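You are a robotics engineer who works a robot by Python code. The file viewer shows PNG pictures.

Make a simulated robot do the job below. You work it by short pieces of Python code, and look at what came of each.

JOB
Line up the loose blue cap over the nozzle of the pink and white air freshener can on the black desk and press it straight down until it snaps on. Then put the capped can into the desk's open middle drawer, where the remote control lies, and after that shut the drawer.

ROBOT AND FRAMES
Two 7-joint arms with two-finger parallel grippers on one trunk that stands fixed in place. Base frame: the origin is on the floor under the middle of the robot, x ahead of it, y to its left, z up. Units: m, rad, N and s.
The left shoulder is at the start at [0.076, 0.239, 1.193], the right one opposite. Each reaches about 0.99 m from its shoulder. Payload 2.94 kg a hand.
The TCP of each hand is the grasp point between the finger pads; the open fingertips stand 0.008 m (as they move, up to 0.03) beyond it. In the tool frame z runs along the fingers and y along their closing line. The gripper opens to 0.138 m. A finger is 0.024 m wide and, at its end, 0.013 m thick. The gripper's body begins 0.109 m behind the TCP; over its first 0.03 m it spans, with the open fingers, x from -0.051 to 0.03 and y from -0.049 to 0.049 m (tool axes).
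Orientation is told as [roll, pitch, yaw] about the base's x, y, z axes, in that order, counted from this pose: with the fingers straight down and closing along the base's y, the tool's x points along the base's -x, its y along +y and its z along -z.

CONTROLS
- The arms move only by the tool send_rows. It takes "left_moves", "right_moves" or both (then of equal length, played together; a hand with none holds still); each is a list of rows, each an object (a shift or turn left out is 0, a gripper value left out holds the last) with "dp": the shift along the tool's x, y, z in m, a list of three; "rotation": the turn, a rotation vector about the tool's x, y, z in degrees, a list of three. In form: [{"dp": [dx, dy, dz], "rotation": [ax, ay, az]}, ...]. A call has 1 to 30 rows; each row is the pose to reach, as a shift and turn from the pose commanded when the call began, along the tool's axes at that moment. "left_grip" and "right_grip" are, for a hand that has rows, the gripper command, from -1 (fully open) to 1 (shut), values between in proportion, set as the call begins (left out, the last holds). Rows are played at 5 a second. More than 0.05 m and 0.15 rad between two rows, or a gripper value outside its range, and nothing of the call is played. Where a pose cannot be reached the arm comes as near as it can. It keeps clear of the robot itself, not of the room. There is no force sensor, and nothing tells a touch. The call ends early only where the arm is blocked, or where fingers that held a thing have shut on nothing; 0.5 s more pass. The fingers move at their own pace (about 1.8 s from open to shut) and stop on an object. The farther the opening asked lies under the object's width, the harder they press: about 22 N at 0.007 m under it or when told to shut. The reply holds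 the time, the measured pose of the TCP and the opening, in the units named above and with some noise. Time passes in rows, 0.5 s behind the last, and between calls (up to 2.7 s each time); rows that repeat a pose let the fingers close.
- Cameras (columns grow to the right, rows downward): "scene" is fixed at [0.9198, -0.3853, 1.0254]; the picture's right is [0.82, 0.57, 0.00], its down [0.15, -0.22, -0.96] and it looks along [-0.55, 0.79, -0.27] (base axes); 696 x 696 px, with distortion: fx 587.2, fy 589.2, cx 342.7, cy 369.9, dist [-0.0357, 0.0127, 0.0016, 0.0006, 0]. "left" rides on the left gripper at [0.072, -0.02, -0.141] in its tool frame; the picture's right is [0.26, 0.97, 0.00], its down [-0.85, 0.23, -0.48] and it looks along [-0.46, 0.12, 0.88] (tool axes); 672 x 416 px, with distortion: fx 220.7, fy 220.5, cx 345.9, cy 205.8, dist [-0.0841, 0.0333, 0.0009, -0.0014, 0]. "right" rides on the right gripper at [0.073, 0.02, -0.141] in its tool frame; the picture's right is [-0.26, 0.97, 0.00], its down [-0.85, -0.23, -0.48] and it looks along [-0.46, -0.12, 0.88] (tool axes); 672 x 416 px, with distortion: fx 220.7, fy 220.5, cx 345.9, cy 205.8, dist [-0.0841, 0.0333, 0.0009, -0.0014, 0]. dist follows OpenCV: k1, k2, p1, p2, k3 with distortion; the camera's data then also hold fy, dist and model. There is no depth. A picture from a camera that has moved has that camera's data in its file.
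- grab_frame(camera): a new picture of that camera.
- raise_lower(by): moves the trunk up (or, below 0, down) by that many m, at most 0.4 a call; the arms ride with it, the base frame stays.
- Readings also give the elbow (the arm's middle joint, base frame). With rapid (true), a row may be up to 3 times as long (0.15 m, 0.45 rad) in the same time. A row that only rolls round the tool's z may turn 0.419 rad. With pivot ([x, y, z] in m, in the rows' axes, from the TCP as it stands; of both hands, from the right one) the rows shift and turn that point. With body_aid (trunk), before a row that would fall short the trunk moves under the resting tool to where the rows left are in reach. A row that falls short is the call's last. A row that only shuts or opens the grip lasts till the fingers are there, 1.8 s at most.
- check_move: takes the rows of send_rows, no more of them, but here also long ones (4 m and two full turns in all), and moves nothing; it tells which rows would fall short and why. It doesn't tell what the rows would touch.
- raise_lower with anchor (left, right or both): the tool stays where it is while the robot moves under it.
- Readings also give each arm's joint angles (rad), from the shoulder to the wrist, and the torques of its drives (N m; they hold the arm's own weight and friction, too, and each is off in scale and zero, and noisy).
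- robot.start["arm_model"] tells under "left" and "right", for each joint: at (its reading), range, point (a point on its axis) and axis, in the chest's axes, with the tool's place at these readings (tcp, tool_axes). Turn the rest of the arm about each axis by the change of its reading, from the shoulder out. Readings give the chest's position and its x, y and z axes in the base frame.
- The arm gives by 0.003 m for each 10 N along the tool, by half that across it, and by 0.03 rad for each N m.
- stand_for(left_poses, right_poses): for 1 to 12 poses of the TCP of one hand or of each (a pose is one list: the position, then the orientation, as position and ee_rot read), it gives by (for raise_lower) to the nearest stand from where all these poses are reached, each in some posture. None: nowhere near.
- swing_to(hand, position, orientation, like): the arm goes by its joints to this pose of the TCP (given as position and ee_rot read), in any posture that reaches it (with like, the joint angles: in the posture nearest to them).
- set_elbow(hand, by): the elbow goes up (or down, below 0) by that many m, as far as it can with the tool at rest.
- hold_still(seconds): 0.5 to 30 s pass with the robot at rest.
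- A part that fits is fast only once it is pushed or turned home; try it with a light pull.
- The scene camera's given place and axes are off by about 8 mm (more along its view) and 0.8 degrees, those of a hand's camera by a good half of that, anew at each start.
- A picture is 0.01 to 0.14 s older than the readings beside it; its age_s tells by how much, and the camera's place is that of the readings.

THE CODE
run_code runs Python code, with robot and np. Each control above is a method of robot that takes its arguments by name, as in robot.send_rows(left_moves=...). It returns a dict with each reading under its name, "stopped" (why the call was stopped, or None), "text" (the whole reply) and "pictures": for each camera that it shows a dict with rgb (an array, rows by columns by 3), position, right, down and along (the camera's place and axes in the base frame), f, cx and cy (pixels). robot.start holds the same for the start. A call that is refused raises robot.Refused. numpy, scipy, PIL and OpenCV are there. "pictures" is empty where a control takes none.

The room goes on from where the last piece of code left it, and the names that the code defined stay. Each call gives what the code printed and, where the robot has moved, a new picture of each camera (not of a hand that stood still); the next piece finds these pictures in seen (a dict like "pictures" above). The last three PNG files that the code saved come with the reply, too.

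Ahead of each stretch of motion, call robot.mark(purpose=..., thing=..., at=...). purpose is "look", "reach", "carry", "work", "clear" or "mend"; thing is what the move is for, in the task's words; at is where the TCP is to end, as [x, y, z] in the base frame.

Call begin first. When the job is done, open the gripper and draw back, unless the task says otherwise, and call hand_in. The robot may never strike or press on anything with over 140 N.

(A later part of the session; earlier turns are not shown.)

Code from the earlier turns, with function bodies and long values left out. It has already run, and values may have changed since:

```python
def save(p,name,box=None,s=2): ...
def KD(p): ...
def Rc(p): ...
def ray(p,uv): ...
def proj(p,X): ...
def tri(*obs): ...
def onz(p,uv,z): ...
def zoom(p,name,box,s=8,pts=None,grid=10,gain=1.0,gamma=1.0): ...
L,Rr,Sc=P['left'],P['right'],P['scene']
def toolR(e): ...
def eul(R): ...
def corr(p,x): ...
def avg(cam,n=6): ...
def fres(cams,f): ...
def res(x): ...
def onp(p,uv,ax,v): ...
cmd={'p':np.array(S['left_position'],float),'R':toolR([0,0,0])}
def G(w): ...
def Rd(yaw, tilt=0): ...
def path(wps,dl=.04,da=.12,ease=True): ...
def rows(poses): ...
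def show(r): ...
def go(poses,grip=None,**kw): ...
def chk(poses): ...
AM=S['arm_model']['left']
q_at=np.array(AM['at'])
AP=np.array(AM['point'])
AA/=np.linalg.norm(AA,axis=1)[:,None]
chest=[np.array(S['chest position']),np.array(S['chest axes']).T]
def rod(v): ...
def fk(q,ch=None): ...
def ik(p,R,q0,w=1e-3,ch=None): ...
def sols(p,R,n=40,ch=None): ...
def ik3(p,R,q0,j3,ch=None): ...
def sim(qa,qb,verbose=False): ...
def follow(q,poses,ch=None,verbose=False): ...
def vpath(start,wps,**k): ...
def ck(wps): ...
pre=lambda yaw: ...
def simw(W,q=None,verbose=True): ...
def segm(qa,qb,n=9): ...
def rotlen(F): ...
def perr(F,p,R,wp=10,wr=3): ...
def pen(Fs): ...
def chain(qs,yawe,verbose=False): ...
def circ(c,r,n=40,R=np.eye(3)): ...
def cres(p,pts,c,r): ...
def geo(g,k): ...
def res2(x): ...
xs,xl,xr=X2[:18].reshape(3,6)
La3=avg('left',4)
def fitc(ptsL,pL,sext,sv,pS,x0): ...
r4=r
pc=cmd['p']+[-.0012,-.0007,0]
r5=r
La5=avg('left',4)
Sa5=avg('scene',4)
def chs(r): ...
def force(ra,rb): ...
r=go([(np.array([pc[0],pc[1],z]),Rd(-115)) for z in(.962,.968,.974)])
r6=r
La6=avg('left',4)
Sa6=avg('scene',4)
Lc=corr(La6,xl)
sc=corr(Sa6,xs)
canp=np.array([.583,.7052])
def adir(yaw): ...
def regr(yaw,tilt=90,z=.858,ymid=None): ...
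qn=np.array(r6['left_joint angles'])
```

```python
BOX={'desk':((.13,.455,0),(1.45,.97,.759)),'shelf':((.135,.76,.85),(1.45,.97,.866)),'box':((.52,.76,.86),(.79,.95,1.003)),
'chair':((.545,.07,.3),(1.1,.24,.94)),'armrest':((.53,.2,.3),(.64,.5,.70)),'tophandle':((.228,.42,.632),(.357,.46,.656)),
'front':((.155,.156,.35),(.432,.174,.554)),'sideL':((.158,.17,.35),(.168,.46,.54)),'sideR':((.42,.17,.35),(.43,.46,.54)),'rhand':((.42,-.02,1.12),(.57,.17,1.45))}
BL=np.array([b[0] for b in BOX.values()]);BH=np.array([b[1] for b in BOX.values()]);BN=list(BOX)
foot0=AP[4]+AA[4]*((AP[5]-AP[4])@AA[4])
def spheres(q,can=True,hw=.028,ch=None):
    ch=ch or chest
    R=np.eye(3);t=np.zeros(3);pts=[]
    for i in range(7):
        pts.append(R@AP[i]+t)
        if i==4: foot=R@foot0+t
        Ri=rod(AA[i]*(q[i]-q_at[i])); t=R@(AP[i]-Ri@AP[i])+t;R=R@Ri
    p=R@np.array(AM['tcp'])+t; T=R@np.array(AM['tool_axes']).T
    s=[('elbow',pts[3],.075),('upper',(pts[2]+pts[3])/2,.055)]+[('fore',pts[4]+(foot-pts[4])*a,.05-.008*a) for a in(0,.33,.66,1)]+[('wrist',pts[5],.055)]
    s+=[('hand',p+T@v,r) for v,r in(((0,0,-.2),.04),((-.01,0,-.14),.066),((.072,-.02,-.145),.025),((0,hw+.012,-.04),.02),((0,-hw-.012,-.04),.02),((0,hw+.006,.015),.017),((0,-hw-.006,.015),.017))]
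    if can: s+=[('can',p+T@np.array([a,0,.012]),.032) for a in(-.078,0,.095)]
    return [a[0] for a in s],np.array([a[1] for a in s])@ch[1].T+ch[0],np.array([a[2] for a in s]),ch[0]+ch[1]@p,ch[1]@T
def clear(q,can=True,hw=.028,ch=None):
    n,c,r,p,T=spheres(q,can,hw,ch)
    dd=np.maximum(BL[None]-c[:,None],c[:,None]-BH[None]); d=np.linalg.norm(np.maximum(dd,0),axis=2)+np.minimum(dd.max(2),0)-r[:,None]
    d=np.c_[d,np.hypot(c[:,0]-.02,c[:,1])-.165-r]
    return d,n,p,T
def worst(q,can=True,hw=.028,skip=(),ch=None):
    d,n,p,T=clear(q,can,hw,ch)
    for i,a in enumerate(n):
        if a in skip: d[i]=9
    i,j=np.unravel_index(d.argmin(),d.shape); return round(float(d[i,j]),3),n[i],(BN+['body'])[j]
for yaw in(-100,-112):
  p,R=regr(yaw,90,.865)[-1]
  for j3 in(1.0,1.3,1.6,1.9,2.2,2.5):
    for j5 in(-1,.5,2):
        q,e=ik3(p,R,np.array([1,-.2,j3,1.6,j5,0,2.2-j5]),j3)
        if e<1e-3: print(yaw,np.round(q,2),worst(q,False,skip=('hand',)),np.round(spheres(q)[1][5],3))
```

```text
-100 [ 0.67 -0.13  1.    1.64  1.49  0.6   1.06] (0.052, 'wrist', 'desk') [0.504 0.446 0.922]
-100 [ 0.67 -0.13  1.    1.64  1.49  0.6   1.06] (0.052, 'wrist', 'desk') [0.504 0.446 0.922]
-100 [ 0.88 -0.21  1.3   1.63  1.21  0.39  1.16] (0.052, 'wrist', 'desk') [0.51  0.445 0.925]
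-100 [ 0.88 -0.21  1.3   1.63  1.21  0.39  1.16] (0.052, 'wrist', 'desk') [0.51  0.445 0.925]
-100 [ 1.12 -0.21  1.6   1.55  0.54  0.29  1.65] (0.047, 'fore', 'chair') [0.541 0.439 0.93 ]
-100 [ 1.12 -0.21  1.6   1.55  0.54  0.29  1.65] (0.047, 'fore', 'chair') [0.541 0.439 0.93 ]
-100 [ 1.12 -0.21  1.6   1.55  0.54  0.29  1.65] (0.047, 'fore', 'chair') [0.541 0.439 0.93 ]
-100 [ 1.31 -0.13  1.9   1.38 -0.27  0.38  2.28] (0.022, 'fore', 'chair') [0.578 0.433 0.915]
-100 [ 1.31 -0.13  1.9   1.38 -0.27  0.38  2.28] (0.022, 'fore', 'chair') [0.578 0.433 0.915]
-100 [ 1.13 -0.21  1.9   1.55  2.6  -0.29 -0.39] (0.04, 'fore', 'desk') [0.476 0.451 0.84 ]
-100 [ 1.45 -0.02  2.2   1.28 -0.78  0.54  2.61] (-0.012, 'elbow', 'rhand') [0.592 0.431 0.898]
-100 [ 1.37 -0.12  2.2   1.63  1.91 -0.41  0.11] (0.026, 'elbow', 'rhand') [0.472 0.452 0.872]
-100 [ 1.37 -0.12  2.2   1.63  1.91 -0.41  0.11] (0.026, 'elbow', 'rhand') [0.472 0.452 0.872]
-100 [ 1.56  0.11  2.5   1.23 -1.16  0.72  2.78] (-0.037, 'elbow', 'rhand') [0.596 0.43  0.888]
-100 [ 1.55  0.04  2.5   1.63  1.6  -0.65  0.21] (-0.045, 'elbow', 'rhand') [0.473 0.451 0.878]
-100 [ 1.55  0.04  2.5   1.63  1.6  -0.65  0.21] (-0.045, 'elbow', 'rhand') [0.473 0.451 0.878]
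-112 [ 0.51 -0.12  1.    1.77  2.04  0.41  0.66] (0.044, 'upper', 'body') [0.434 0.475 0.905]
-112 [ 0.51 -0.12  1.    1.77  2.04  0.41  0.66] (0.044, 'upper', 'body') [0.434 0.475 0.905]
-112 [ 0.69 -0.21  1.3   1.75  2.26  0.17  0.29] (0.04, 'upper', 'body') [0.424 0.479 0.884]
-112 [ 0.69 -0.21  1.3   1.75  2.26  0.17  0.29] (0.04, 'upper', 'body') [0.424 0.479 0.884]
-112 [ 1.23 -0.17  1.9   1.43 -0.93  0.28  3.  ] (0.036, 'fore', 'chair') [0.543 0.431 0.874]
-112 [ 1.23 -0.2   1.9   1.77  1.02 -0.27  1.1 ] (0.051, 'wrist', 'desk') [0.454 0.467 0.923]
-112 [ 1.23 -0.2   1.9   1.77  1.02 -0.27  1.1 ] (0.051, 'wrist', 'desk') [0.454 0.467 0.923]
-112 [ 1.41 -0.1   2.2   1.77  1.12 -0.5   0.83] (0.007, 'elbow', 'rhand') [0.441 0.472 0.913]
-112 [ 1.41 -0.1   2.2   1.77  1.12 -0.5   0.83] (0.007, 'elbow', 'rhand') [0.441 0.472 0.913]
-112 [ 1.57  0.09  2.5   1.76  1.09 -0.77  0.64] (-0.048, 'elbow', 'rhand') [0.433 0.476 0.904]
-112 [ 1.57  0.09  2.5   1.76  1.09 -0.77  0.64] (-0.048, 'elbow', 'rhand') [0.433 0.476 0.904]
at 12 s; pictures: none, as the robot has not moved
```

```python
def Rzx(z,x):
    z=np.array(z,float);z/=np.linalg.norm(z);x=np.array(x,float);x-=z*(x@z);x/=np.linalg.norm(x);return np.c_[x,np.cross(z,x),z]
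cands={
'a':[((.58,.56,.93),Rzx((.88,.26,.2),(.12,-.8,.6))),((.54,.42,.90),Rzx((.92,-.33,0),(-.3,-.92,-.1))),((.50,.29,.78),Rzx((.37,-.45,-.8),(-.42,-.85,.31))),((.36,.30,.62),Rd(90)),((.35,.31,.40),Rd(90))],
'b':[((.57,.55,.92),Rzx((.9,.35,0),(.2,-.6,.7))),((.50,.36,.85),Rzx((.85,-.1,-.5),(-.1,-1,0))),((.36,.30,.62),Rd(90)),((.35,.31,.40),Rd(90))],
'c':[((.58,.56,.93),Rzx((.88,.26,.2),(.12,-.8,.6))),((.54,.42,.90),Rzx((.92,-.33,0),(-.3,-.92,-.1))),((.50,.30,.76),Rzx((.33,-.5,-.8),(-.6,.5,-.6))),((.36,.29,.62),Rd(-90)),((.35,.29,.40),Rd(-90))],
'd':[((.57,.55,.92),Rzx((.9,.35,0),(.2,-.6,.7))),((.50,.36,.85),Rzx((.8,-.3,-.5),(-.5,-.5,-.5))),((.43,.30,.72),Rzx((.2,-.2,-.9),(-.9,.3,-.3))),((.36,.29,.62),Rd(-90)),((.35,.29,.40),Rd(-90))]}
for yaw in(-100,-108,-115,-122):
    W=[((pc[0],pc[1],.963),Rd(-115))]+regr(yaw,90,.865)
    ps=[W[0]]+vpath(W[0],W[1:])+[((.577,.68,.905),Rd(yaw,90))]
    for k,c in cands.items(): print(yaw,k,len(ps),ck(ps+c)[26:150])
```

```text
-100 a 17 : row 19 (row 19: the arm would meet the other arm; short by 0.116 m and 4.241 rad; another posture of the arm reaches the l
-100 b 17 
-100 c 17 : row 19 (row 19: the arm would meet the other arm; short by 0.116 m and 4.241 rad; another posture of the arm reaches the l
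-100 d 17 : row 19, 20, 21, 22 (row 19: the arm would meet the other arm; short by 0.139 m and 2.915 rad; another posture of the arm r
-108 a 17 : row 19, 20, 21, 22 (row 19: joint 5 at its end (1 is at the shoulder); short by 0.129 m and 4.677 rad; another posture of 
-108 b 17 : row 20, 21 (row 20: joint 3, 4, 5 at its end (1 is at the shoulder); short by 0.245 m and 1.274 rad; another posture of th
-108 c 17 : row 19, 20, 21, 22 (row 19: joint 5 at its end (1 is at the shoulder); short by 0.129 m and 4.677 rad; another posture of 
-108 d 17 : row 19, 20, 21, 22 (row 19: joint 5 at its end (1 is at the shoulder); short by 0.199 m and 4.154 rad; another posture of 
-115 a 17 : row 19, 20, 21, 22 (row 19: joint 5 at its end (1 is at the shoulder); short by 0.128 m and 4.695 rad; another posture of 
-115 b 17 : row 20, 21 (row 20: joint 3, 4, 5 at its end (1 is at the shoulder); short by 0.245 m and 1.274 rad; another posture of th
-115 c 17 : row 19, 20, 21, 22 (row 19: joint 5 at its end (1 is at the shoulder); short by 0.128 m and 4.695 rad; another posture of 
-115 d 17 : row 19, 20, 21, 22 (row 19: joint 5 at its end (1 is at the shoulder); short by 0.2 m and 4.154 rad; another posture of th
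-122 a 17 : row 19, 20, 21, 22 (row 19: joint 5 at its end (1 is at the shoulder); short by 0.128 m and 4.677 rad; another posture of 
-122 b 17 : row 20, 21 (row 20: joint 3, 4, 5 at its end (1 is at the shoulder); short by 0.245 m and 1.274 rad; another posture of th
-122 c 17 : row 19, 20, 21, 22 (row 19: joint 5 at its end (1 is at the shoulder); short by 0.128 m and 4.677 rad; another posture of 
-122 d 17 : row 19, 20, 21, 22 (row 19: joint 5 at its end (1 is at the shoulder); short by 0.2 m and 4.154 rad; another posture of th
at 12 s; pictures: scene
```

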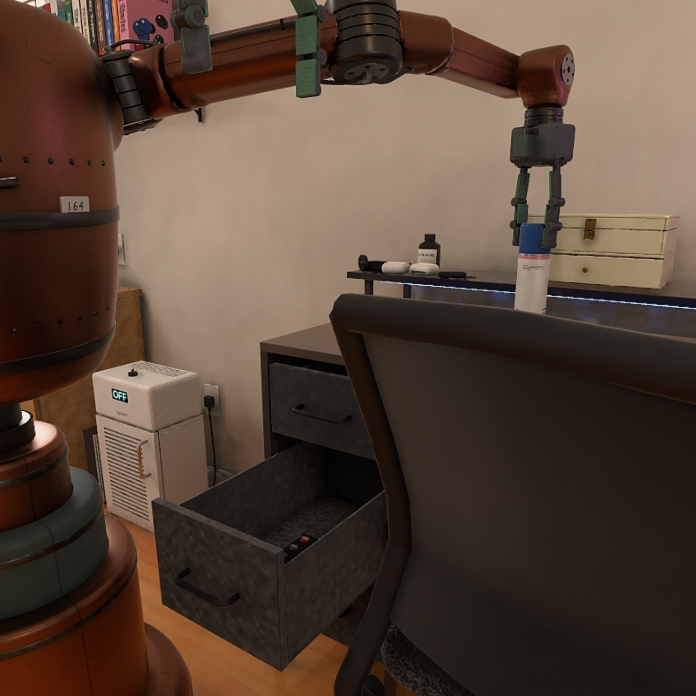

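```python
push=[((.35,.31,.60),Rd(90)),((.33,.12,.61),Rd(90,-15)),((.30,.11,.535),Rd(90,-25)),((.30,.44,.53),Rd(90,-55))]
cands['e']=[((.55,.52,.90),Rzx((.8,.5,-.25),(.45,-.5,.7))),((.45,.33,.80),Rzx((.6,.0,-.8),(.3,-.9,.2))),((.36,.30,.62),Rd(90)),((.35,.31,.40),Rd(90))]
for yaw in(-92,-96,-99,-103):
    W=[((pc[0],pc[1],.963),Rd(-115))]+regr(yaw,90,.862)
    ps=[W[0]]+vpath(W[0],W[1:])+[((.578,.68,.90),Rd(yaw,90))]
    for k in'be': print(yaw,k,len(ps),ck(ps+cands[k]+push)[:160])
    q,e=follow(qn,ps[:-1]);print(np.round(q,2),worst(q,False,skip=('hand',)))
```

```text
-92 b 17 left hand would fall short: row 23, 24, 25 (row 23: joint 2, 3 at its end (1 is at the shoulder); short by 0.183 m and 0.332 rad; another posture of the arm rea
-92 e 17 left hand would fall short: row 23, 24, 25 (row 23: joint 2, 3 at its end (1 is at the shoulder); short by 0.183 m and 0.332 rad; another posture of the arm rea
[ 0.9  -0.15  1.23  1.47  1.03  0.64  1.35] (0.05, 'wrist', 'desk')
-96 b 17 left hand would fall short: row 23, 24, 25 (row 23: joint 2, 3 at its end (1 is at the shoulder); short by 0.184 m and 0.332 rad; another posture of the arm rea
-96 e 17 left hand would fall short: row 23, 24, 25 (row 23: joint 2, 3 at its end (1 is at the shoulder); short by 0.183 m and 0.332 rad; another posture of the arm rea
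[ 1.33 -0.12  2.19  1.52  2.25 -0.46 -0.21] (0.037, 'elbow', 'rhand')
-99 b 17 left hand would fall short: row 23, 24, 25 (row 23: joint 2, 3 at its end (1 is at the shoulder); short by 0.184 m and 0.332 rad; another posture of the arm rea
-99 e 17 left hand would fall short: row 23, 24, 25 (row 23: joint 2, 3 at its end (1 is at the shoulder); short by 0.183 m and 0.332 rad; another posture of the arm rea
[ 1.21 -0.18  2.02  1.56  2.38 -0.33 -0.23] (0.046, 'fore', 'desk')
-103 b 17 left hand would fall short: row 23, 24, 25 (row 23: joint 2, 3 at its end (1 is at the shoulder); short by 0.182 m and 0.332 rad; another posture of the arm rea
-103 e 17 left hand would fall short: row 23, 24, 25 (row 23: joint 2, 3 at its end (1 is at the shoulder); short by 0.182 m and 0.332 rad; another posture of the arm rea
[ 1.05 -0.23  1.8   1.59  2.58 -0.2  -0.3 ] (0.042, 'fore', 'desk')
at 12 s; pictures: scene
```

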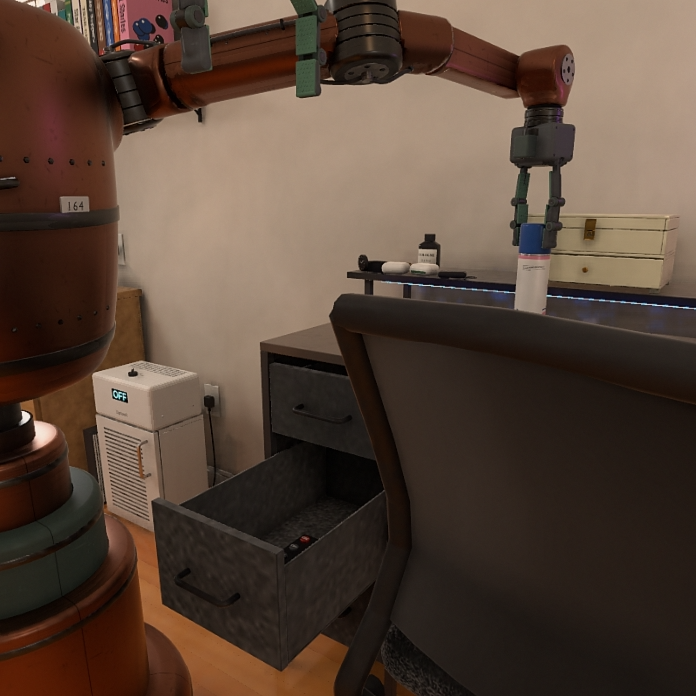

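```python
print('box top edge',onz(Lc,(232,132),1.002),onz(Lc,(340,114),1.002),onz(Lc,(560,79),1.002))
print('shelf edge',onz(Lc,(90,158),.866),onz(Lc,(228,133),.866))
L3=corr(La3,xl)
print('box corner',tri((L3,(256.5,126)),(Lc,(232,132)),(corr(Sc,xs),(523,213.5))))
W=[((pc[0],pc[1],.962),Rd(-115))]+regr(-99,90,.860)
ps=vpath(W[0],W[1:],da=.13)
q=qn.copy()
for p,R in ps:
    q,e=follow(q,[(p,R)])
    pts=[p+R@np.array([a,b,c]) for a in(-.017,.017) for b,c in((-.063,.026),(.063,.026),(-.072,0),(.072,0),(-.072,-.05),(.072,-.05))]
    print(np.round(p,3),np.round(q,2),'max y',round(max(a[1] for a in pts),3),'lateral',round((R.T@(np.r_[canp,.9]-p))[1],4))
```

```text
box top edge [0.5387 0.7706 1.002 ] [0.5969 0.7692 1.002 ] [0.7056 0.769  1.002 ]
shelf edge [0.2788 0.7614 0.866 ] [0.4611 0.7591 0.866 ]
box corner (array([0.5374, 0.7703, 1.0007]), [0.0009, 0.0006, 0.0003])
[0.581 0.703 0.96 ] [ 1.73  0.6   1.97  1.2   1.4   1.44 -0.29] max y 0.748 lateral 0.0014
[0.58  0.702 0.956] [ 1.75  0.49  1.96  1.38  1.47  1.31 -0.34] max y 0.746 lateral 0.0015
[0.58  0.701 0.951] [ 1.75  0.39  1.97  1.52  1.56  1.19 -0.38] max y 0.747 lateral 0.0015
[0.58  0.7   0.945] [ 1.73  0.3   1.97  1.63  1.67  1.07 -0.42] max y 0.747 lateral 0.0013
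[0.58  0.699 0.939] [ 1.7   0.21  1.98  1.73  1.8   0.96 -0.45] max y 0.747 lateral 0.001
[0.58  0.698 0.932] [ 1.66  0.12  1.98  1.8   1.94  0.85 -0.47] max y 0.746 lateral 0.0007
[0.58  0.698 0.925] [ 1.59  0.03  1.98  1.84  2.08  0.75 -0.48] max y 0.745 lateral 0.0004
[0.58  0.697 0.917] [ 1.52 -0.04  1.96  1.86  2.19  0.64 -0.46] max y 0.744 lateral 0.0005
[0.58  0.696 0.909] [ 1.44 -0.11  1.94  1.85  2.28  0.51 -0.42] max y 0.742 lateral 0.0004
[0.58  0.695 0.899] [ 1.36 -0.16  1.92  1.83  2.33  0.36 -0.37] max y 0.74 lateral 0.0003
[0.58  0.695 0.889] [ 1.3  -0.2   1.91  1.78  2.35  0.19 -0.3 ] max y 0.737 lateral 0.0002
[0.581 0.694 0.878] [ 1.26 -0.21  1.94  1.71  2.36 -0.   -0.25] max y 0.734 lateral 0.0001
[0.581 0.694 0.866] [ 1.23 -0.2   1.99  1.61  2.37 -0.22 -0.23] max y 0.731 lateral 0.0002
[0.581 0.693 0.86 ] [ 1.21 -0.18  2.02  1.55  2.38 -0.34 -0.23] max y 0.729 lateral 0.0004
at 12 s; pictures: none, as the robot has not moved
```

```python
robot.mark(purpose='carry',thing='capped can',at=[pc[0],pc[1],.962])
r=go([(np.array([pc[0],pc[1],z]),Rd(-115)) for z in(.967,.9615)])
print(force(r4,r)[0])
if r['stopped'] is None and r['left_position'][2]<.9665:
    pl=[(cmd['p'],cmd['R'])]+path(regr(-99,90,.860),da=.13)
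    robot.mark(purpose='reach',thing='capped can',at=pl[-1][0].tolist())
    r=go(pl,grip=G(.098)); r7=r
    La7=avg('left',3); Lc=corr(La7,xl)
    zoom(Lc,'a.png',(150,0,550,330),3.5,pts=proj(Lc,np.r_[circ([*canp,.9216],.0273),circ([*canp,.759],.0273),circ([*canp,.974],.0273)]),grid=50,gamma=.7)
```

```text
stopped None t 13.2
  left_position [0.58, 0.7026, 0.9631]
  left_ee_rot [-0.003, 0.004, -2.009]
  left_gripper_width 0.0566
  left_joint angles [1.721, 0.653, 1.977, 1.114, 1.377, 1.506, -0.26]
  left_joint torques [26.56, 3.29, -6.37, -5.25, 0.87, -0.43, -0.12]
  left_elbow [0.4246, 0.3797, 1.235]
  chest position [0.0348, -0.0006, 1.1646]
  cmd [0.5806 0.7032 0.9615] err [-0.0006 -0.0006  0.0016] rot err [ 0.0049  0.001  -0.0019]
[-0.5742 -0.7257 -1.6173]
stopped None t 18.0
  left_position [0.5802, 0.6934, 0.8586]
  left_ee_rot [3.011, 1.569, 1.283]
  left_gripper_width 0.0977
  left_joint angles [0.829, -0.194, 1.225, 1.611, 1.234, 0.464, 1.182]
  left_joint torques [23.55, 5.64, -6.23, 6.01, -0.27, -0.94, -0.2]
  left_elbow [0.3085, 0.1692, 0.8856]
  chest position [0.0352, -0.0001, 1.1648]
  cmd [0.5807 0.6933 0.86  ] err [-0.0005  0.0001 -0.0014] rot err [ 0.0017 -0.0005 -0.0001]
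at 18 s; pictures: scene, left, a.png
```

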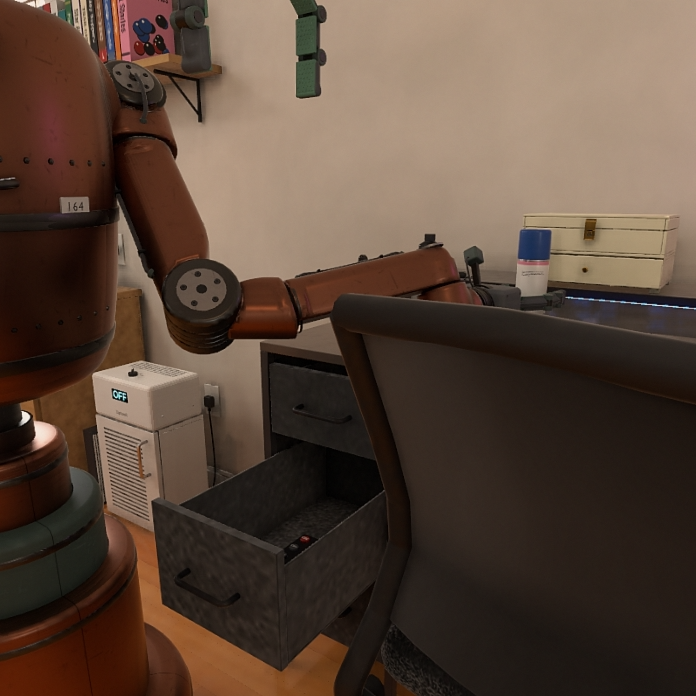

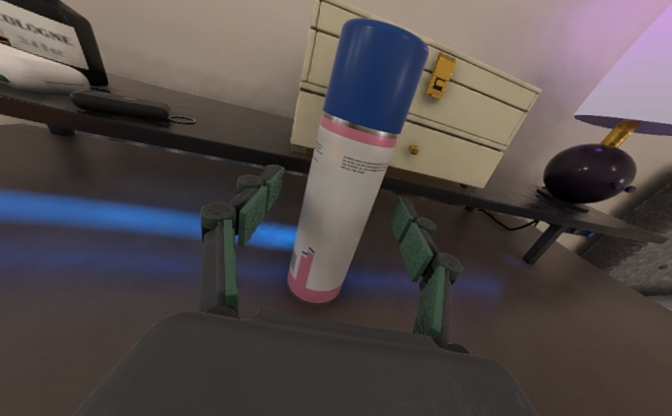

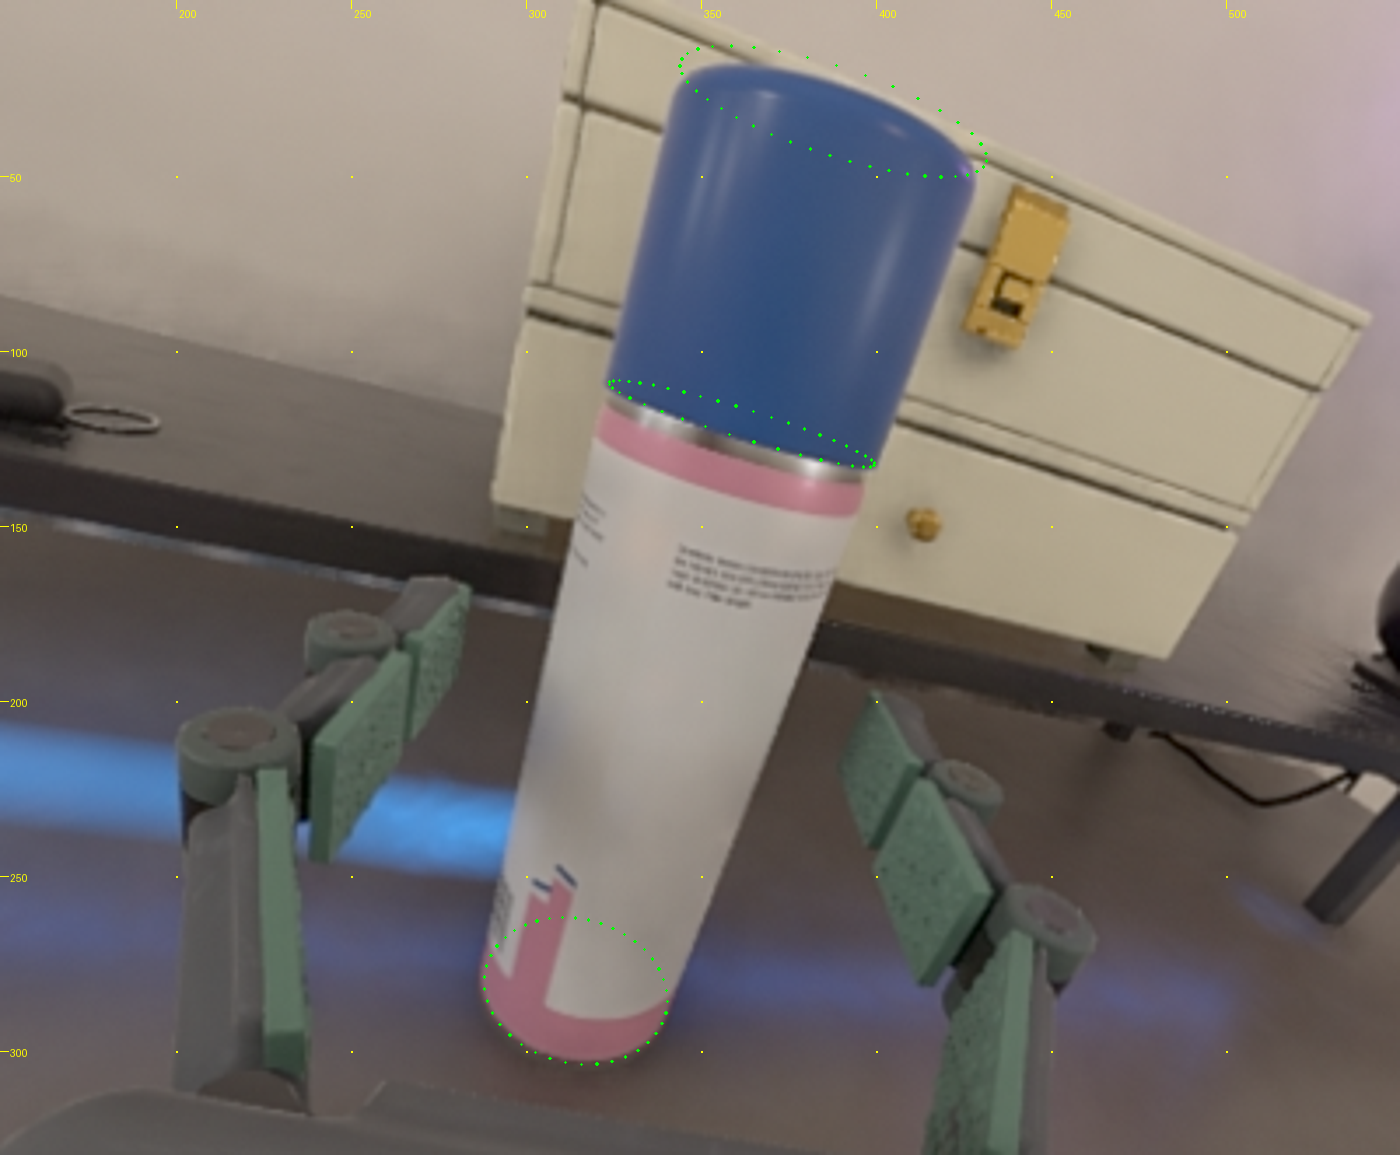

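```python
zoom(La7,'a.png',(305,85,415,160),10,gamma=.8)
qn=np.array(r7['left_joint angles'])
lift=[((.578,.68,.895),Rd(-102,90))]
pushm=[((.35,.29,.60),Rd(-90)),((.33,.12,.61),Rd(-90,10)),((.30,.11,.535),Rd(-90,15)),((.30,.44,.53),Rd(-90,55))]
cands['f']=[((.56,.55,.90),Rd(-150,88)),((.50,.36,.84),Rd(-170,45)),((.40,.30,.70),Rd(-130,5)),((.36,.29,.62),Rd(-90)),((.35,.29,.40),Rd(-90))]
cands['g']=[((.57,.60,.90),Rd(-140,95)),((.53,.40,.86),Rd(-170,70)),((.43,.31,.72),Rd(-150,20)),((.36,.29,.62),Rd(-90)),((.35,.29,.40),Rd(-90))]
for k,c in cands.items():
    pu=push if c[-1][1][1,0]<0 else pushm
    print(k,len(lift+c),ck(lift+c+pu)[:170]); simw(lift+c,qn)
```

```text
a 6 every row is in reach
    (0.578, 0.68, 0.895) [ 0.91 -0.27  1.35  1.77  1.42  0.3   0.9 ] 0.0002 [0.32 0.14 0.9 ]
    (0.58, 0.56, 0.93) [-0.18  0.57  0.36  2.01  2.58  0.21  0.25] 0.0 [-0.02  0.46  0.86]
    (0.54, 0.42, 0.9) [-0.37  0.98  0.18  2.14  2.38 -0.08  0.07] 0.0 [-0.05  0.56  0.98]
    (0.5, 0.29, 0.78) [ 1.95  1.28 -2.55  2.16  2.86  0.13  0.84] 0.0 [0.31 0.51 1.31]
    (0.36, 0.3, 0.62) [ 1.54  0.93 -2.57  1.97  2.86  0.2   1.26] 0.1077 [0.39 0.45 1.18]
    (0.35, 0.31, 0.4) [ 1.15  0.53 -2.57  1.38  2.86  0.16  1.42] 0.0562 [0.39 0.36 1.  ]
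b 5 left hand would fall short: row 7, 8, 9 (row 7: joint 2, 3 at its end (1 is at the shoulder); short by 0.179 m and 0.349 rad; another posture of the arm reaches the last 
    (0.578, 0.68, 0.895) [ 0.91 -0.27  1.35  1.77  1.42  0.3   0.9 ] 0.0002 [0.32 0.14 0.9 ]
    (0.57, 0.55, 0.92) [-0.22  0.76  0.28  2.13  2.86  0.58  0.32] 0.0001 [-0.02  0.51  0.9 ]
    (0.5, 0.36, 0.85) [ 1.46  1.66 -2.06  2.48  2.86  0.91  0.46] 0.0008 [0.19 0.6  1.25]
    (0.36, 0.3, 0.62) [ 1.54  0.93 -2.57  1.97  2.86  0.2   1.26] 0.1077 [0.39 0.45 1.18]
    (0.35, 0.31, 0.4) [ 1.15  0.53 -2.57  1.38  2.86  0.16  1.42] 0.0562 [0.39 0.36 1.  ]
c 6 left hand would fall short: row 4, 5, 6, 7, 8, 9 (row 4: the arm would meet the robot's body; short by 0.052 m and 1.257 rad; another posture of the arm reaches the last 
    (0.578, 0.68, 0.895) [ 0.91 -0.27  1.35  1.77  1.42  0.3   0.9 ] 0.0002 [0.32 0.14 0.9 ]
    (0.58, 0.56, 0.93) [-0.18  0.57  0.36  2.01  2.58  0.21  0.25] 0.0 [-0.02  0.46  0.86]
    (0.54, 0.42, 0.9) [-0.37  0.98  0.18  2.14  2.38 -0.08  0.07] 0.0 [-0.05  0.56  0.98]
    (0.5, 0.3, 0.76) [ 0.18  1.3  -0.5   2.19  1.26 -0.78 -0.05] 0.0 [0.11 0.6  1.05]
    (0.36, 0.29, 0.62) [ 0.35  1.1  -1.05  2.24  0.72 -1.34 -0.39] 0.0 [0.15 0.56 0.98]
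    (0.35, 0.29, 0.4) [ 0.29  0.76 -1.2   1.56  0.53 -0.96 -0.53] 0.0 [0.14 0.48 0.88]
d 6 left hand would fall short: row 4, 5, 6, 7, 8 (row 4: the arm would meet the robot's body; short by 0.053 m and 1.745 rad; another posture of the arm reaches the last pos
    (0.578, 0.68, 0.895) [ 0.91 -0.27  1.35  1.77  1.42  0.3   0.9 ] 0.0002 [0.32 0.14 0.9 ]
    (0.57, 0.55, 0.92) [-0.22  0.76  0.28  2.13  2.86  0.58  0.32] 0.0001 [-0.02  0.51  0.9 ]
    (0.5, 0.36, 0.85) [ 0.55  1.79 -1.06  2.38  2.86  0.46 -0.47] 0.001 [0.12 0.61 1.23]
    (0.43, 0.3, 0.72) [ 1.76  1.15 -2.57  2.13  2.86  0.22 -0.74] 0.0652 [0.35 0.49 1.26]
    (0.36, 0.29, 0.62) [ 1.54  0.91 -2.57  1.97  2.86  0.21 -1.85] 0.1088 [0.39 0.44 1.18]
    (0.35, 0.29, 0.4) [ 1.16  0.5  -2.57  1.39  2.86  0.17 -1.69] 0.0609 [0.39 0.35 0.99]
e 5 left hand would fall short: row 7, 8, 9 (row 7: joint 2, 3 at its end (1 is at the shoulder); short by 0.183 m and 0.349 rad; another posture of the arm reaches the last 
    (0.578, 0.68, 0.895) [ 0.91 -0.27  1.35  1.77  1.42  0.3   0.9 ] 0.0002 [0.32 0.14 0.9 ]
    (0.55, 0.52, 0.9) [-0.1   0.98 -0.01  2.28  2.86  1.2   0.51] 0.0196 [0.03 0.56 0.95]
    (0.45, 0.33, 0.8) [ 1.74  1.35 -2.57  2.49  2.86  1.01  1.17] 0.0647 [0.29 0.54 1.27]
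    (0.36, 0.3, 0.62) [ 1.54  0.93 -2.57  1.97  2.86  0.2   1.26] 0.1077 [0.39 0.45 1.18]
    (0.35, 0.31, 0.4) [ 1.15  0.53 -2.57  1.38  2.86  0.16  1.42] 0.0562 [0.39 0.36 1.  ]
f 6 left hand would fall short: row 4, 5, 6, 7, 8, 9, 10 (row 4: joint 2, 3 at its end (1 is at the shoulder); short by 0.099 m and 0.559 rad; another posture of the arm reac
    (0.578, 0.68, 0.895) [ 0.91 -0.27  1.35  1.77  1.42  0.3   0.9 ] 0.0002 [0.32 0.14 0.9 ]
    (0.56, 0.55, 0.9) [-0.16  0.48  0.35  2.15  2.86  0.65  0.78] 0.0001 [-0.01  0.43  0.84]
    (0.5, 0.36, 0.84) [ 1.81  1.39 -2.57  2.46  2.86  1.1   2.45] 0.0741 [0.28 0.55 1.28]
    (0.4, 0.3, 0.7) [ 1.47  1.4  -2.47  2.36  2.86  0.67  3.  ] 0.184 [0.27 0.57 1.21]
    (0.36, 0.29, 0.62) [ 0.05  1.06 -1.1   2.28  2.86  1.23  3.  ] 0.2088 [0.07 0.56 0.95]
    (0.35, 0.29, 0.4) [ 0.11  0.72 -1.09  1.51  2.86  0.77  3.  ] 0.1655 [0.08 0.47 0.86]
g 6 left hand would fall short: row 4, 5, 6, 7, 8, 9, 10 (row 4: joint 2, 3 at its end (1 is at the shoulder); short by 0.082 m and 0.419 rad; another posture of the arm reac
    (0.578, 0.68, 0.895) [ 0.91 -0.27  1.35  1.77  1.42  0.3   0.9 ] 0.0002 [0.32 0.14 0.9 ]
    (0.57, 0.6, 0.9) [0.03 0.1  0.61 1.99 2.84 0.36 0.4 ] 0.0 [0.06 0.31 0.79]
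    (0.53, 0.4, 0.86) [ 0.82  1.57 -1.36  2.44  2.86  1.24  1.97] 0.0022 [0.18 0.61 1.17]
    (0.43, 0.31, 0.72) [ 1.59  1.17 -2.57  2.32  2.86  0.89  2.98] 0.141 [0.34 0.51 1.22]
    (0.36, 0.29, 0.62) [ 0.05  1.06 -1.1   2.28  2.86  1.23  3.  ] 0.2088 [0.07 0.56 0.95]
    (0.35, 0.29, 0.4) [ 0.11  0.72 -1.09  1.51  2.86  0.77  3.  ] 0.1655 [0.08 0.47 0.86]
at 18 s; pictures: scene, a.png
```

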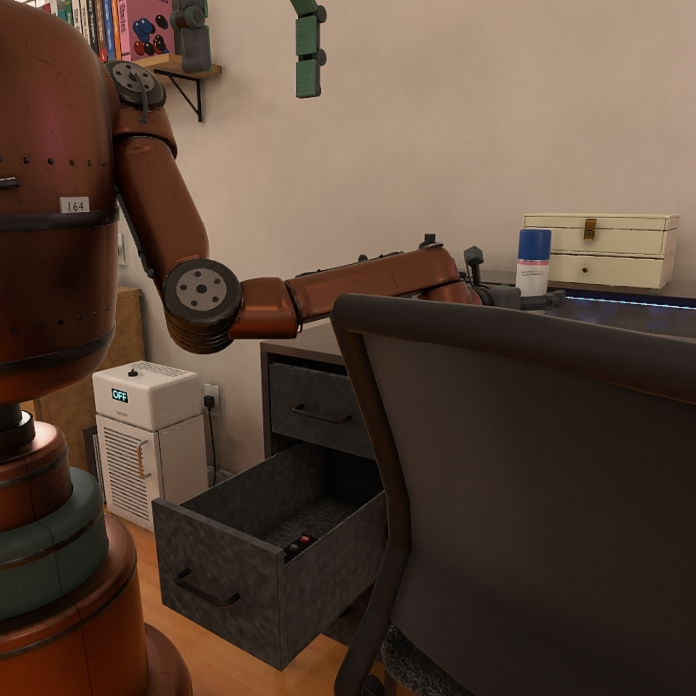

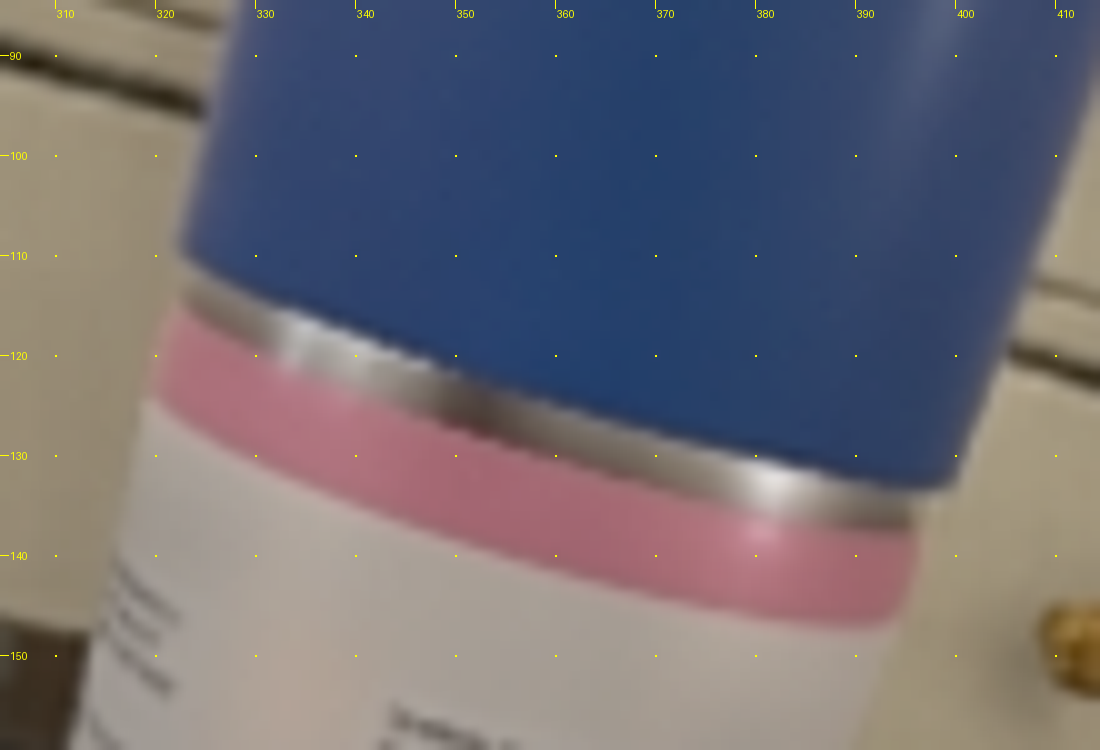

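```python
r=go([(cmd['p'],cmd['R'])],grip=1); r8=r; qn=np.array(r['left_joint angles'])
L2,R2,Sc2=corr(L,xl),corr(Rr,xr),corr(Sc,xs)
zoom(L,'a.png',(230,90,340,200),8,gamma=.5); zoom(Rr,'b.png',(340,70,540,200),6,gamma=.5)
```

```text
stopped None t 19.5
  left_position [0.5802, 0.6936, 0.8587]
  left_ee_rot [-1.35, 1.569, -3.079]
  left_gripper_width 0.0562
  left_joint angles [0.831, -0.194, 1.227, 1.611, 1.237, 0.464, 1.175]
  left_joint torques [25.09, 5.91, -6.5, 6.32, -0.19, -1.29, -0.22]
  left_elbow [0.3027, 0.1681, 0.8849]
  chest position [0.0352, 0.0002, 1.1648]
  cmd [0.5807 0.6933 0.86  ] err [-0.0005  0.0003 -0.0013] rot err [-0.0001  0.0018 -0.0011]
at 20 s; pictures: scene, left, a.png, b.png
```

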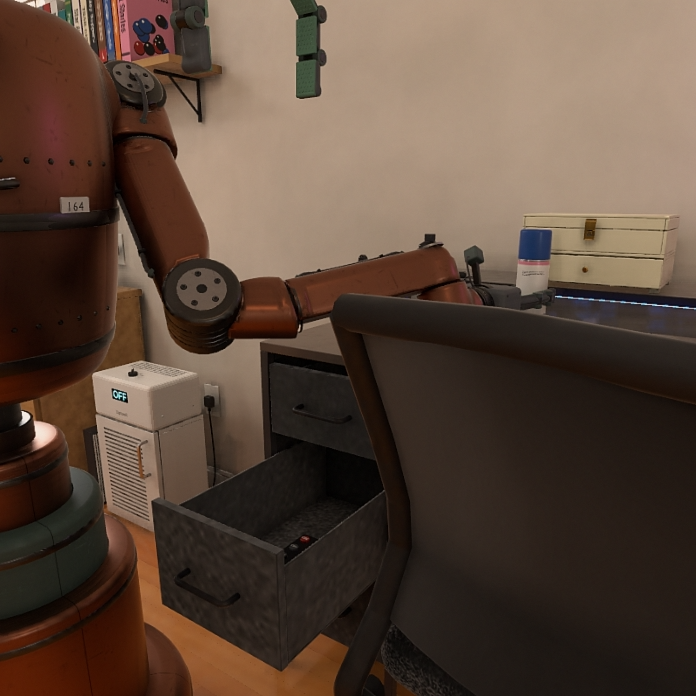

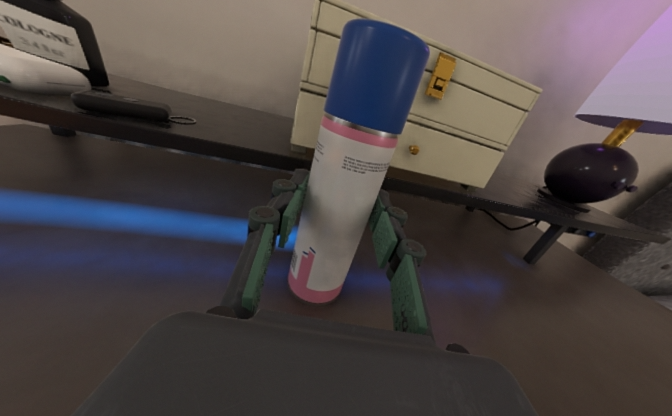

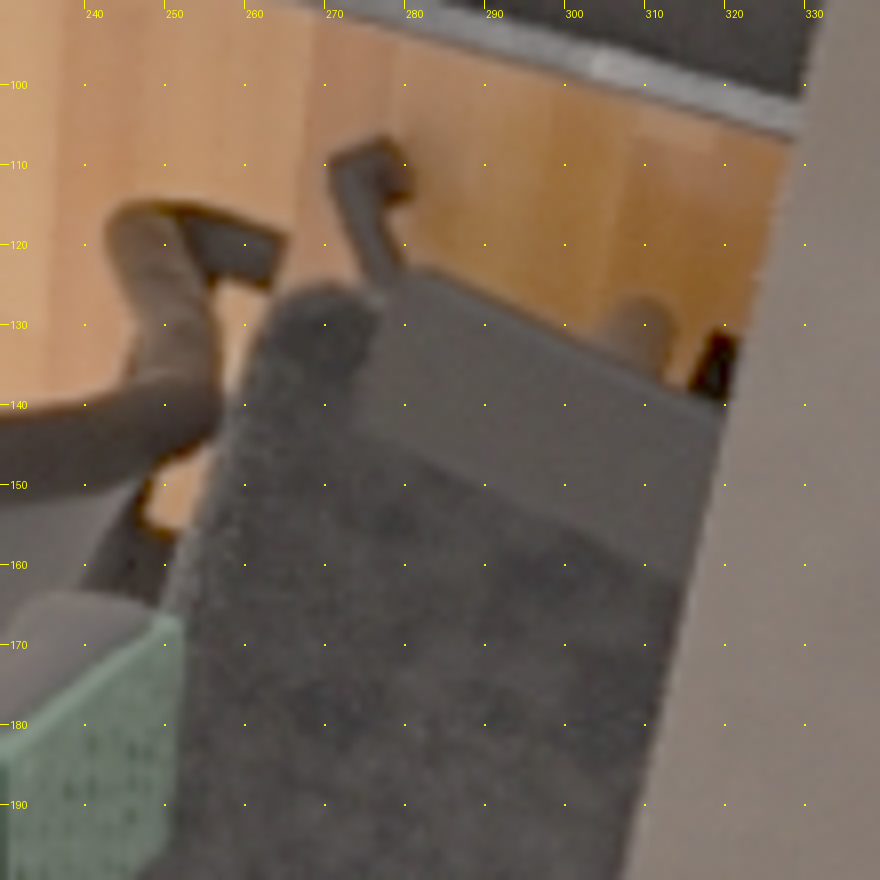

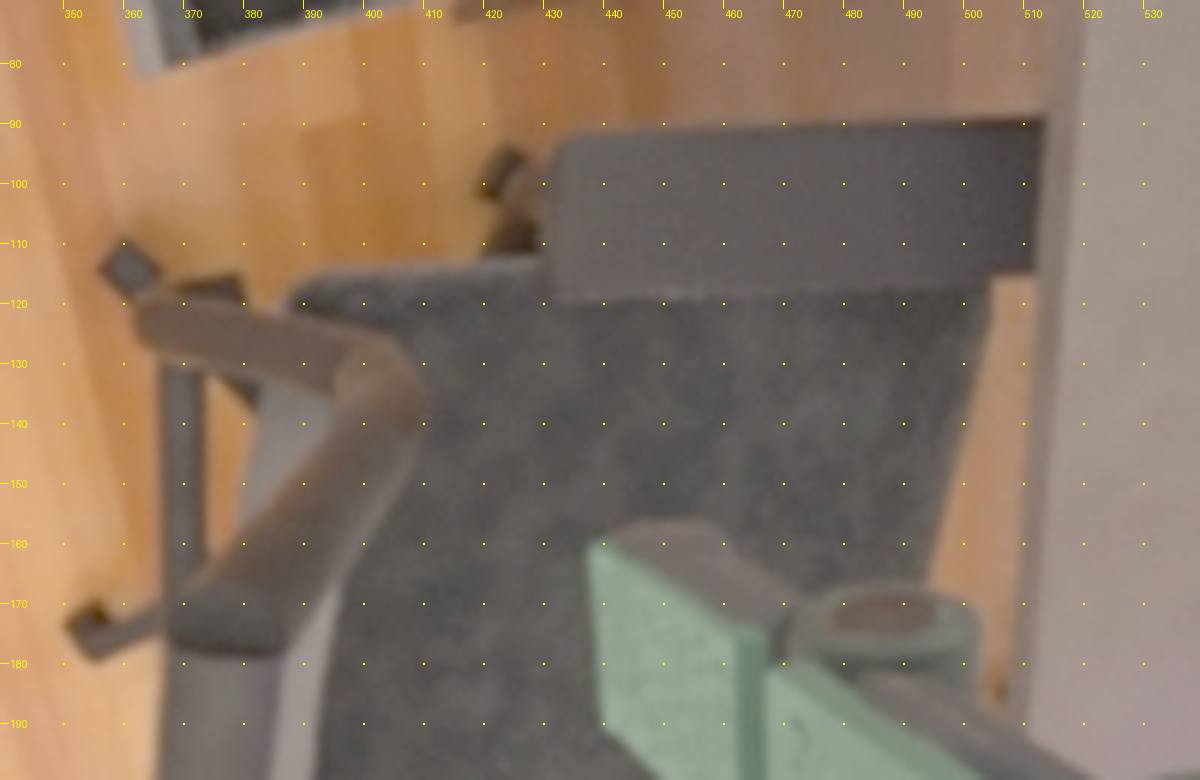

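```python
print('armrest',tri((L2,(280,123)),(R2,(432.5,92))),tri((L2,(273,143)),(R2,(431.5,119.5))))
print('floor corner FR',tri((L2,(266,84)),(R2,(372.3,77))))
for z in(.355,.365,.375):
    print(z,'FR',onz(L2,(266,84),z),'FL',onz(L2,(274.5,6.5),z),'R',onz(L2,(329.5,102),z),'back-left',onz(Sc2,(326.5,496),z))
print('remote',onz(L2,(299.5,52.5),.38),onz(L2,(301,40.5),.38),onz(R2,(388.5,24.5),.38),onz(R2,(438,9.5),.38))
print('front BR',onp(Sc2,(281,671),1,.157),'TL',onp(Sc2,(151.5,500),1,.157),'side top',onp(Sc2,(284,564),0,.427),onp(Sc2,(384,490),0,.427),'top drawer lower-left',onp(Sc2,(272,432),1,.458))
BOX['armrest']=((.53,.29,.3),(.62,.5,.68));BOX['chair']=((.55,.07,.72),(1.1,.17,.94));BOX['chair2']=((.55,.1,.3),(1.1,.22,.72))
BL=np.array([b[0] for b in BOX.values()]);BH=np.array([b[1] for b in BOX.values()]);BN=list(BOX)
def toolclear(ps):
    best=(9,)
    sp=[('wristball',(0,0,-.256),.115),('hand',(-.01,0,-.14),.066),('cam',(.075,-.02,-.15),.025)]+[('can',(a,0,.012),.034) for a in(-.078,0,.095)]
    for k,(p,R) in enumerate(ps):
        c=np.array([p+R@np.array(s[1]) for s in sp]);r=np.array([s[2] for s in sp])
        dd=np.maximum(BL[None]-c[:,None],c[:,None]-BH[None]); d=np.linalg.norm(np.maximum(dd,0),axis=2)-r[:,None]
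        i,j=np.unravel_index(d.argmin(),d.shape)
        if d[i,j]<best[0]: best=(round(float(d[i,j]),3),k,sp[i][0],BN[j])
    return best
endw=[((.355,.305,.62),Rd(90))]
V={
'a0':[((.578,.675,.91),Rzx((.3,.95,0),(0,0,1))),((.575,.56,.95),Rzx((.88,.26,.15),(.12,-.8,.6))),((.53,.42,.915),Rzx((.92,-.33,0),(-.3,-.92,-.1))),((.45,.29,.78),Rzx((.37,-.42,-.8),(-.35,-.85,.31)))],
'a1':[((.578,.675,.91),Rzx((.3,.95,0),(0,0,1))),((.57,.56,.94),Rzx((.88,.35,.1),(.2,-.7,.65))),((.52,.41,.89),Rzx((.95,-.2,-.15),(-.15,-.95,.15))),((.44,.30,.76),Rzx((.45,-.3,-.85),(-.15,-.95,.25)))],
'a2':[((.578,.675,.91),Rzx((.3,.95,0),(0,0,1))),((.56,.56,.94),Rzx((.85,.5,.1),(.35,-.65,.65))),((.51,.41,.89),Rzx((.98,0,-.15),(0,-1,0))),((.44,.31,.76),Rzx((.6,-.1,-.8),(-.1,-1,.05)))],
'a3':[((.578,.675,.91),Rzx((.3,.95,0),(0,0,1))),((.55,.57,.94),Rzx((.7,.7,.0),(.6,-.6,.5))),((.50,.42,.89),Rzx((.9,.3,-.25),(.25,-.95,-.2))),((.43,.31,.76),Rzx((.6,0,-.8),(-.05,-1,-.1)))],
}
for k,c in V.items():
    ps=path(c+endw,dl=.045,da=.145)
    print(k,len(ps),toolclear(ps[3:]),ck(c+endw+[((.35,.31,.40),Rd(90))]+push)[:120])
```

```text
armrest (array([0.4985, 0.3162, 0.6319]), [0.002, 0.002]) (array([0.5661, 0.3043, 0.6365]), [0.0008, 0.0008])
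floor corner FR (array([0.4176, 0.193 , 0.4177]), [0.0008, 0.0008])
0.355 FR [0.4212 0.1728 0.355 ] FL [0.165  0.1736 0.355 ] R [0.4216 0.436  0.355 ] back-left [0.1675 0.6331 0.355 ]
0.365 FR [0.4205 0.176  0.365 ] FL [0.1669 0.1768 0.365 ] R [0.4209 0.4365 0.365 ] back-left [0.1786 0.6179 0.365 ]
0.375 FR [0.4198 0.1792 0.375 ] FL [0.1687 0.1799 0.375 ] R [0.4202 0.437  0.375 ] back-left [0.1898 0.6026 0.375 ]
remote [0.2815 0.2892 0.38  ] [0.2429 0.2876 0.38  ] [0.2793 0.2834 0.38  ] [0.2809 0.4459 0.38  ]
front BR [0.4301 0.157  0.3547] TL [0.1613 0.157  0.5531] side top [0.427  0.1756 0.5256] [0.427  0.4544 0.5229] top drawer lower-left [0.1603 0.458  0.5725]
a0 30 (0.01, 25, 'can', 'tophandle') left hand would fall short: row 4, 5, 6, 7, 8, 9, 10 (row 4: joint 3, 5 at its end (1 is at the shoulder); short by 0.03
a1 27 (0.007, 22, 'can', 'tophandle') left hand would fall short: row 4, 5, 6, 7, 8, 9, 10 (row 4: joint 3, 5 at its end (1 is at the shoulder); short by 0.04
a2 27 (0.005, 22, 'can', 'tophandle') left hand would fall short: row 8, 9, 10 (row 8: joint 2, 3 at its end (1 is at the shoulder); short by 0.183 m and 0.34
a3 27 (0.005, 22, 'can', 'tophandle') left hand would fall short: row 4, 5, 6, 7, 8, 9, 10 (row 4: joint 4, 5 at its end (1 is at the shoulder); short by 0.18
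at 20 s; pictures: scene
```

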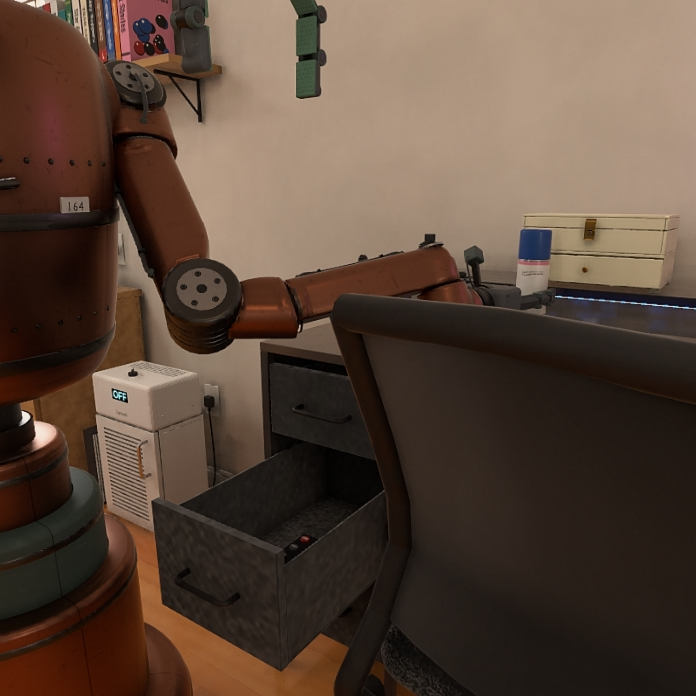

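```python
BOX['armrest']=((.495,.29,.3),(.62,.5,.64));BOX['sideL']=((.158,.17,.35),(.166,.46,.526));BOX['sideR']=((.421,.17,.35),(.43,.46,.526))
BOX['tophandle']=((.23,.423,.637),(.355,.46,.651))
BL=np.array([b[0] for b in BOX.values()]);BH=np.array([b[1] for b in BOX.values()]);BN=list(BOX)
print('handle bar',onz(L2,(331.5,57),.644),onz(L2,(335.5,38),.644),onz(L2,(327,80),.644),onz(Sc2,(316,415.5),.644))
for p in[(.355,.305,.40),(.355,.305,.50),(.36,.29,.62)]:
  print(p)
  for j3 in(2.5,2.0,1.0,.5,0,-.5,-1,-1.5,-2):
    best=None
    for j5 in(-.5,.5):
        q,e=ik3(np.array(p),Rd(90),np.array([.1+abs(j3)*.4,.1-.3*j3,j3,1.6,j5,-1,1.6-j3*.8]),j3)
        if best is None or e<best[1]: best=(q,e)
    q,e=best
    if e<2e-3: print('  ',np.round(q,2),worst(q,False,skip=('hand',)),'elbow',np.round(spheres(q)[1][0],2),'foot',np.round(spheres(q)[1][5],3))
```

```text
handle bar [0.2887 0.4295 0.644 ] [0.2436 0.4292 0.644 ] [0.3468 0.4308 0.644 ] [0.2934 0.4312 0.644 ]
(0.355, 0.305, 0.4)
   [ 1.17 -0.27  2.5   1.25 -1.02 -0.63  0.26] (0.037, 'fore', 'armrest') elbow [0.34 0.11 0.95] foot [0.418 0.288 0.657]
   [ 0.11 -0.34  0.5   1.36 -0.32 -1.22  1.19] (-0.088, 'elbow', 'body') elbow [0.08 0.14 0.8 ] foot [0.379 0.244 0.657]
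   [-0.04 -0.03 -0.    1.41 -0.03 -1.28  1.56] (-0.002, 'elbow', 'body') elbow [0.03 0.24 0.79] foot [0.356 0.24  0.657]
   [-0.02  0.38 -0.5   1.48  0.29 -1.21  2.02] (0.055, 'elbow', 'desk') elbow [0.04 0.37 0.81] foot [0.327 0.246 0.657]
   [ 0.19  0.7  -1.    1.53  0.51 -1.02  2.44] (-0.006, 'fore', 'desk') elbow [0.11 0.47 0.86] foot [0.305 0.263 0.657]
   [ 0.48  0.84 -1.5   1.56  0.6  -0.81  2.8 ] (0.012, 'fore', 'desk') elbow [0.2  0.5  0.91] foot [0.293 0.283 0.657]
(0.355, 0.305, 0.5)
   [ 1.38 -0.37  2.5   1.61 -0.95 -0.82  0.16] (0.048, 'upper', 'body') elbow [0.36 0.06 1.01] foot [0.42  0.295 0.757]
   [-0.1  -0.06 -0.    1.76 -0.05 -1.57  1.53] (-0.013, 'elbow', 'body') elbow [0.01 0.23 0.79] foot [0.358 0.24  0.757]
   [-0.06  0.51 -0.5   1.84  0.36 -1.45  2.12] (0.038, 'fore', 'desk') elbow [0.03 0.42 0.83] foot [0.321 0.249 0.757]
   [ 0.2   0.89 -1.    1.89  0.57 -1.19  2.57] (0.035, 'fore', 'desk') elbow [0.12 0.52 0.91] foot [0.3   0.269 0.757]
   [ 0.55  1.04 -1.5   1.91  0.62 -0.96  2.89] (0.051, 'fore', 'desk') elbow [0.21 0.54 0.98] foot [0.292 0.288 0.757]
(0.36, 0.29, 0.62)
   [-0.06 -0.13  0.    2.07 -0.13 -1.91  1.49] (-0.037, 'elbow', 'body') elbow [0.03 0.2  0.79] foot [0.365 0.225 0.877]
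   [-0.01  0.64 -0.5   2.19  0.49 -1.73  2.3 ] (0.048, 'elbow', 'desk') elbow [0.05 0.46 0.85] foot [0.317 0.241 0.877]
   [ 0.31  1.08 -1.    2.23  0.71 -1.36  2.73] (0.111, 'fore', 'desk') elbow [0.15 0.56 0.97] foot [0.3   0.264 0.877]
   [ 0.7   1.22 -1.5   2.25  0.73 -1.11  2.97] (0.142, 'fore', 'desk') elbow [0.22 0.57 1.05] foot [0.296 0.279 0.877]
at 20 s; pictures: none, as the robot has not moved
```

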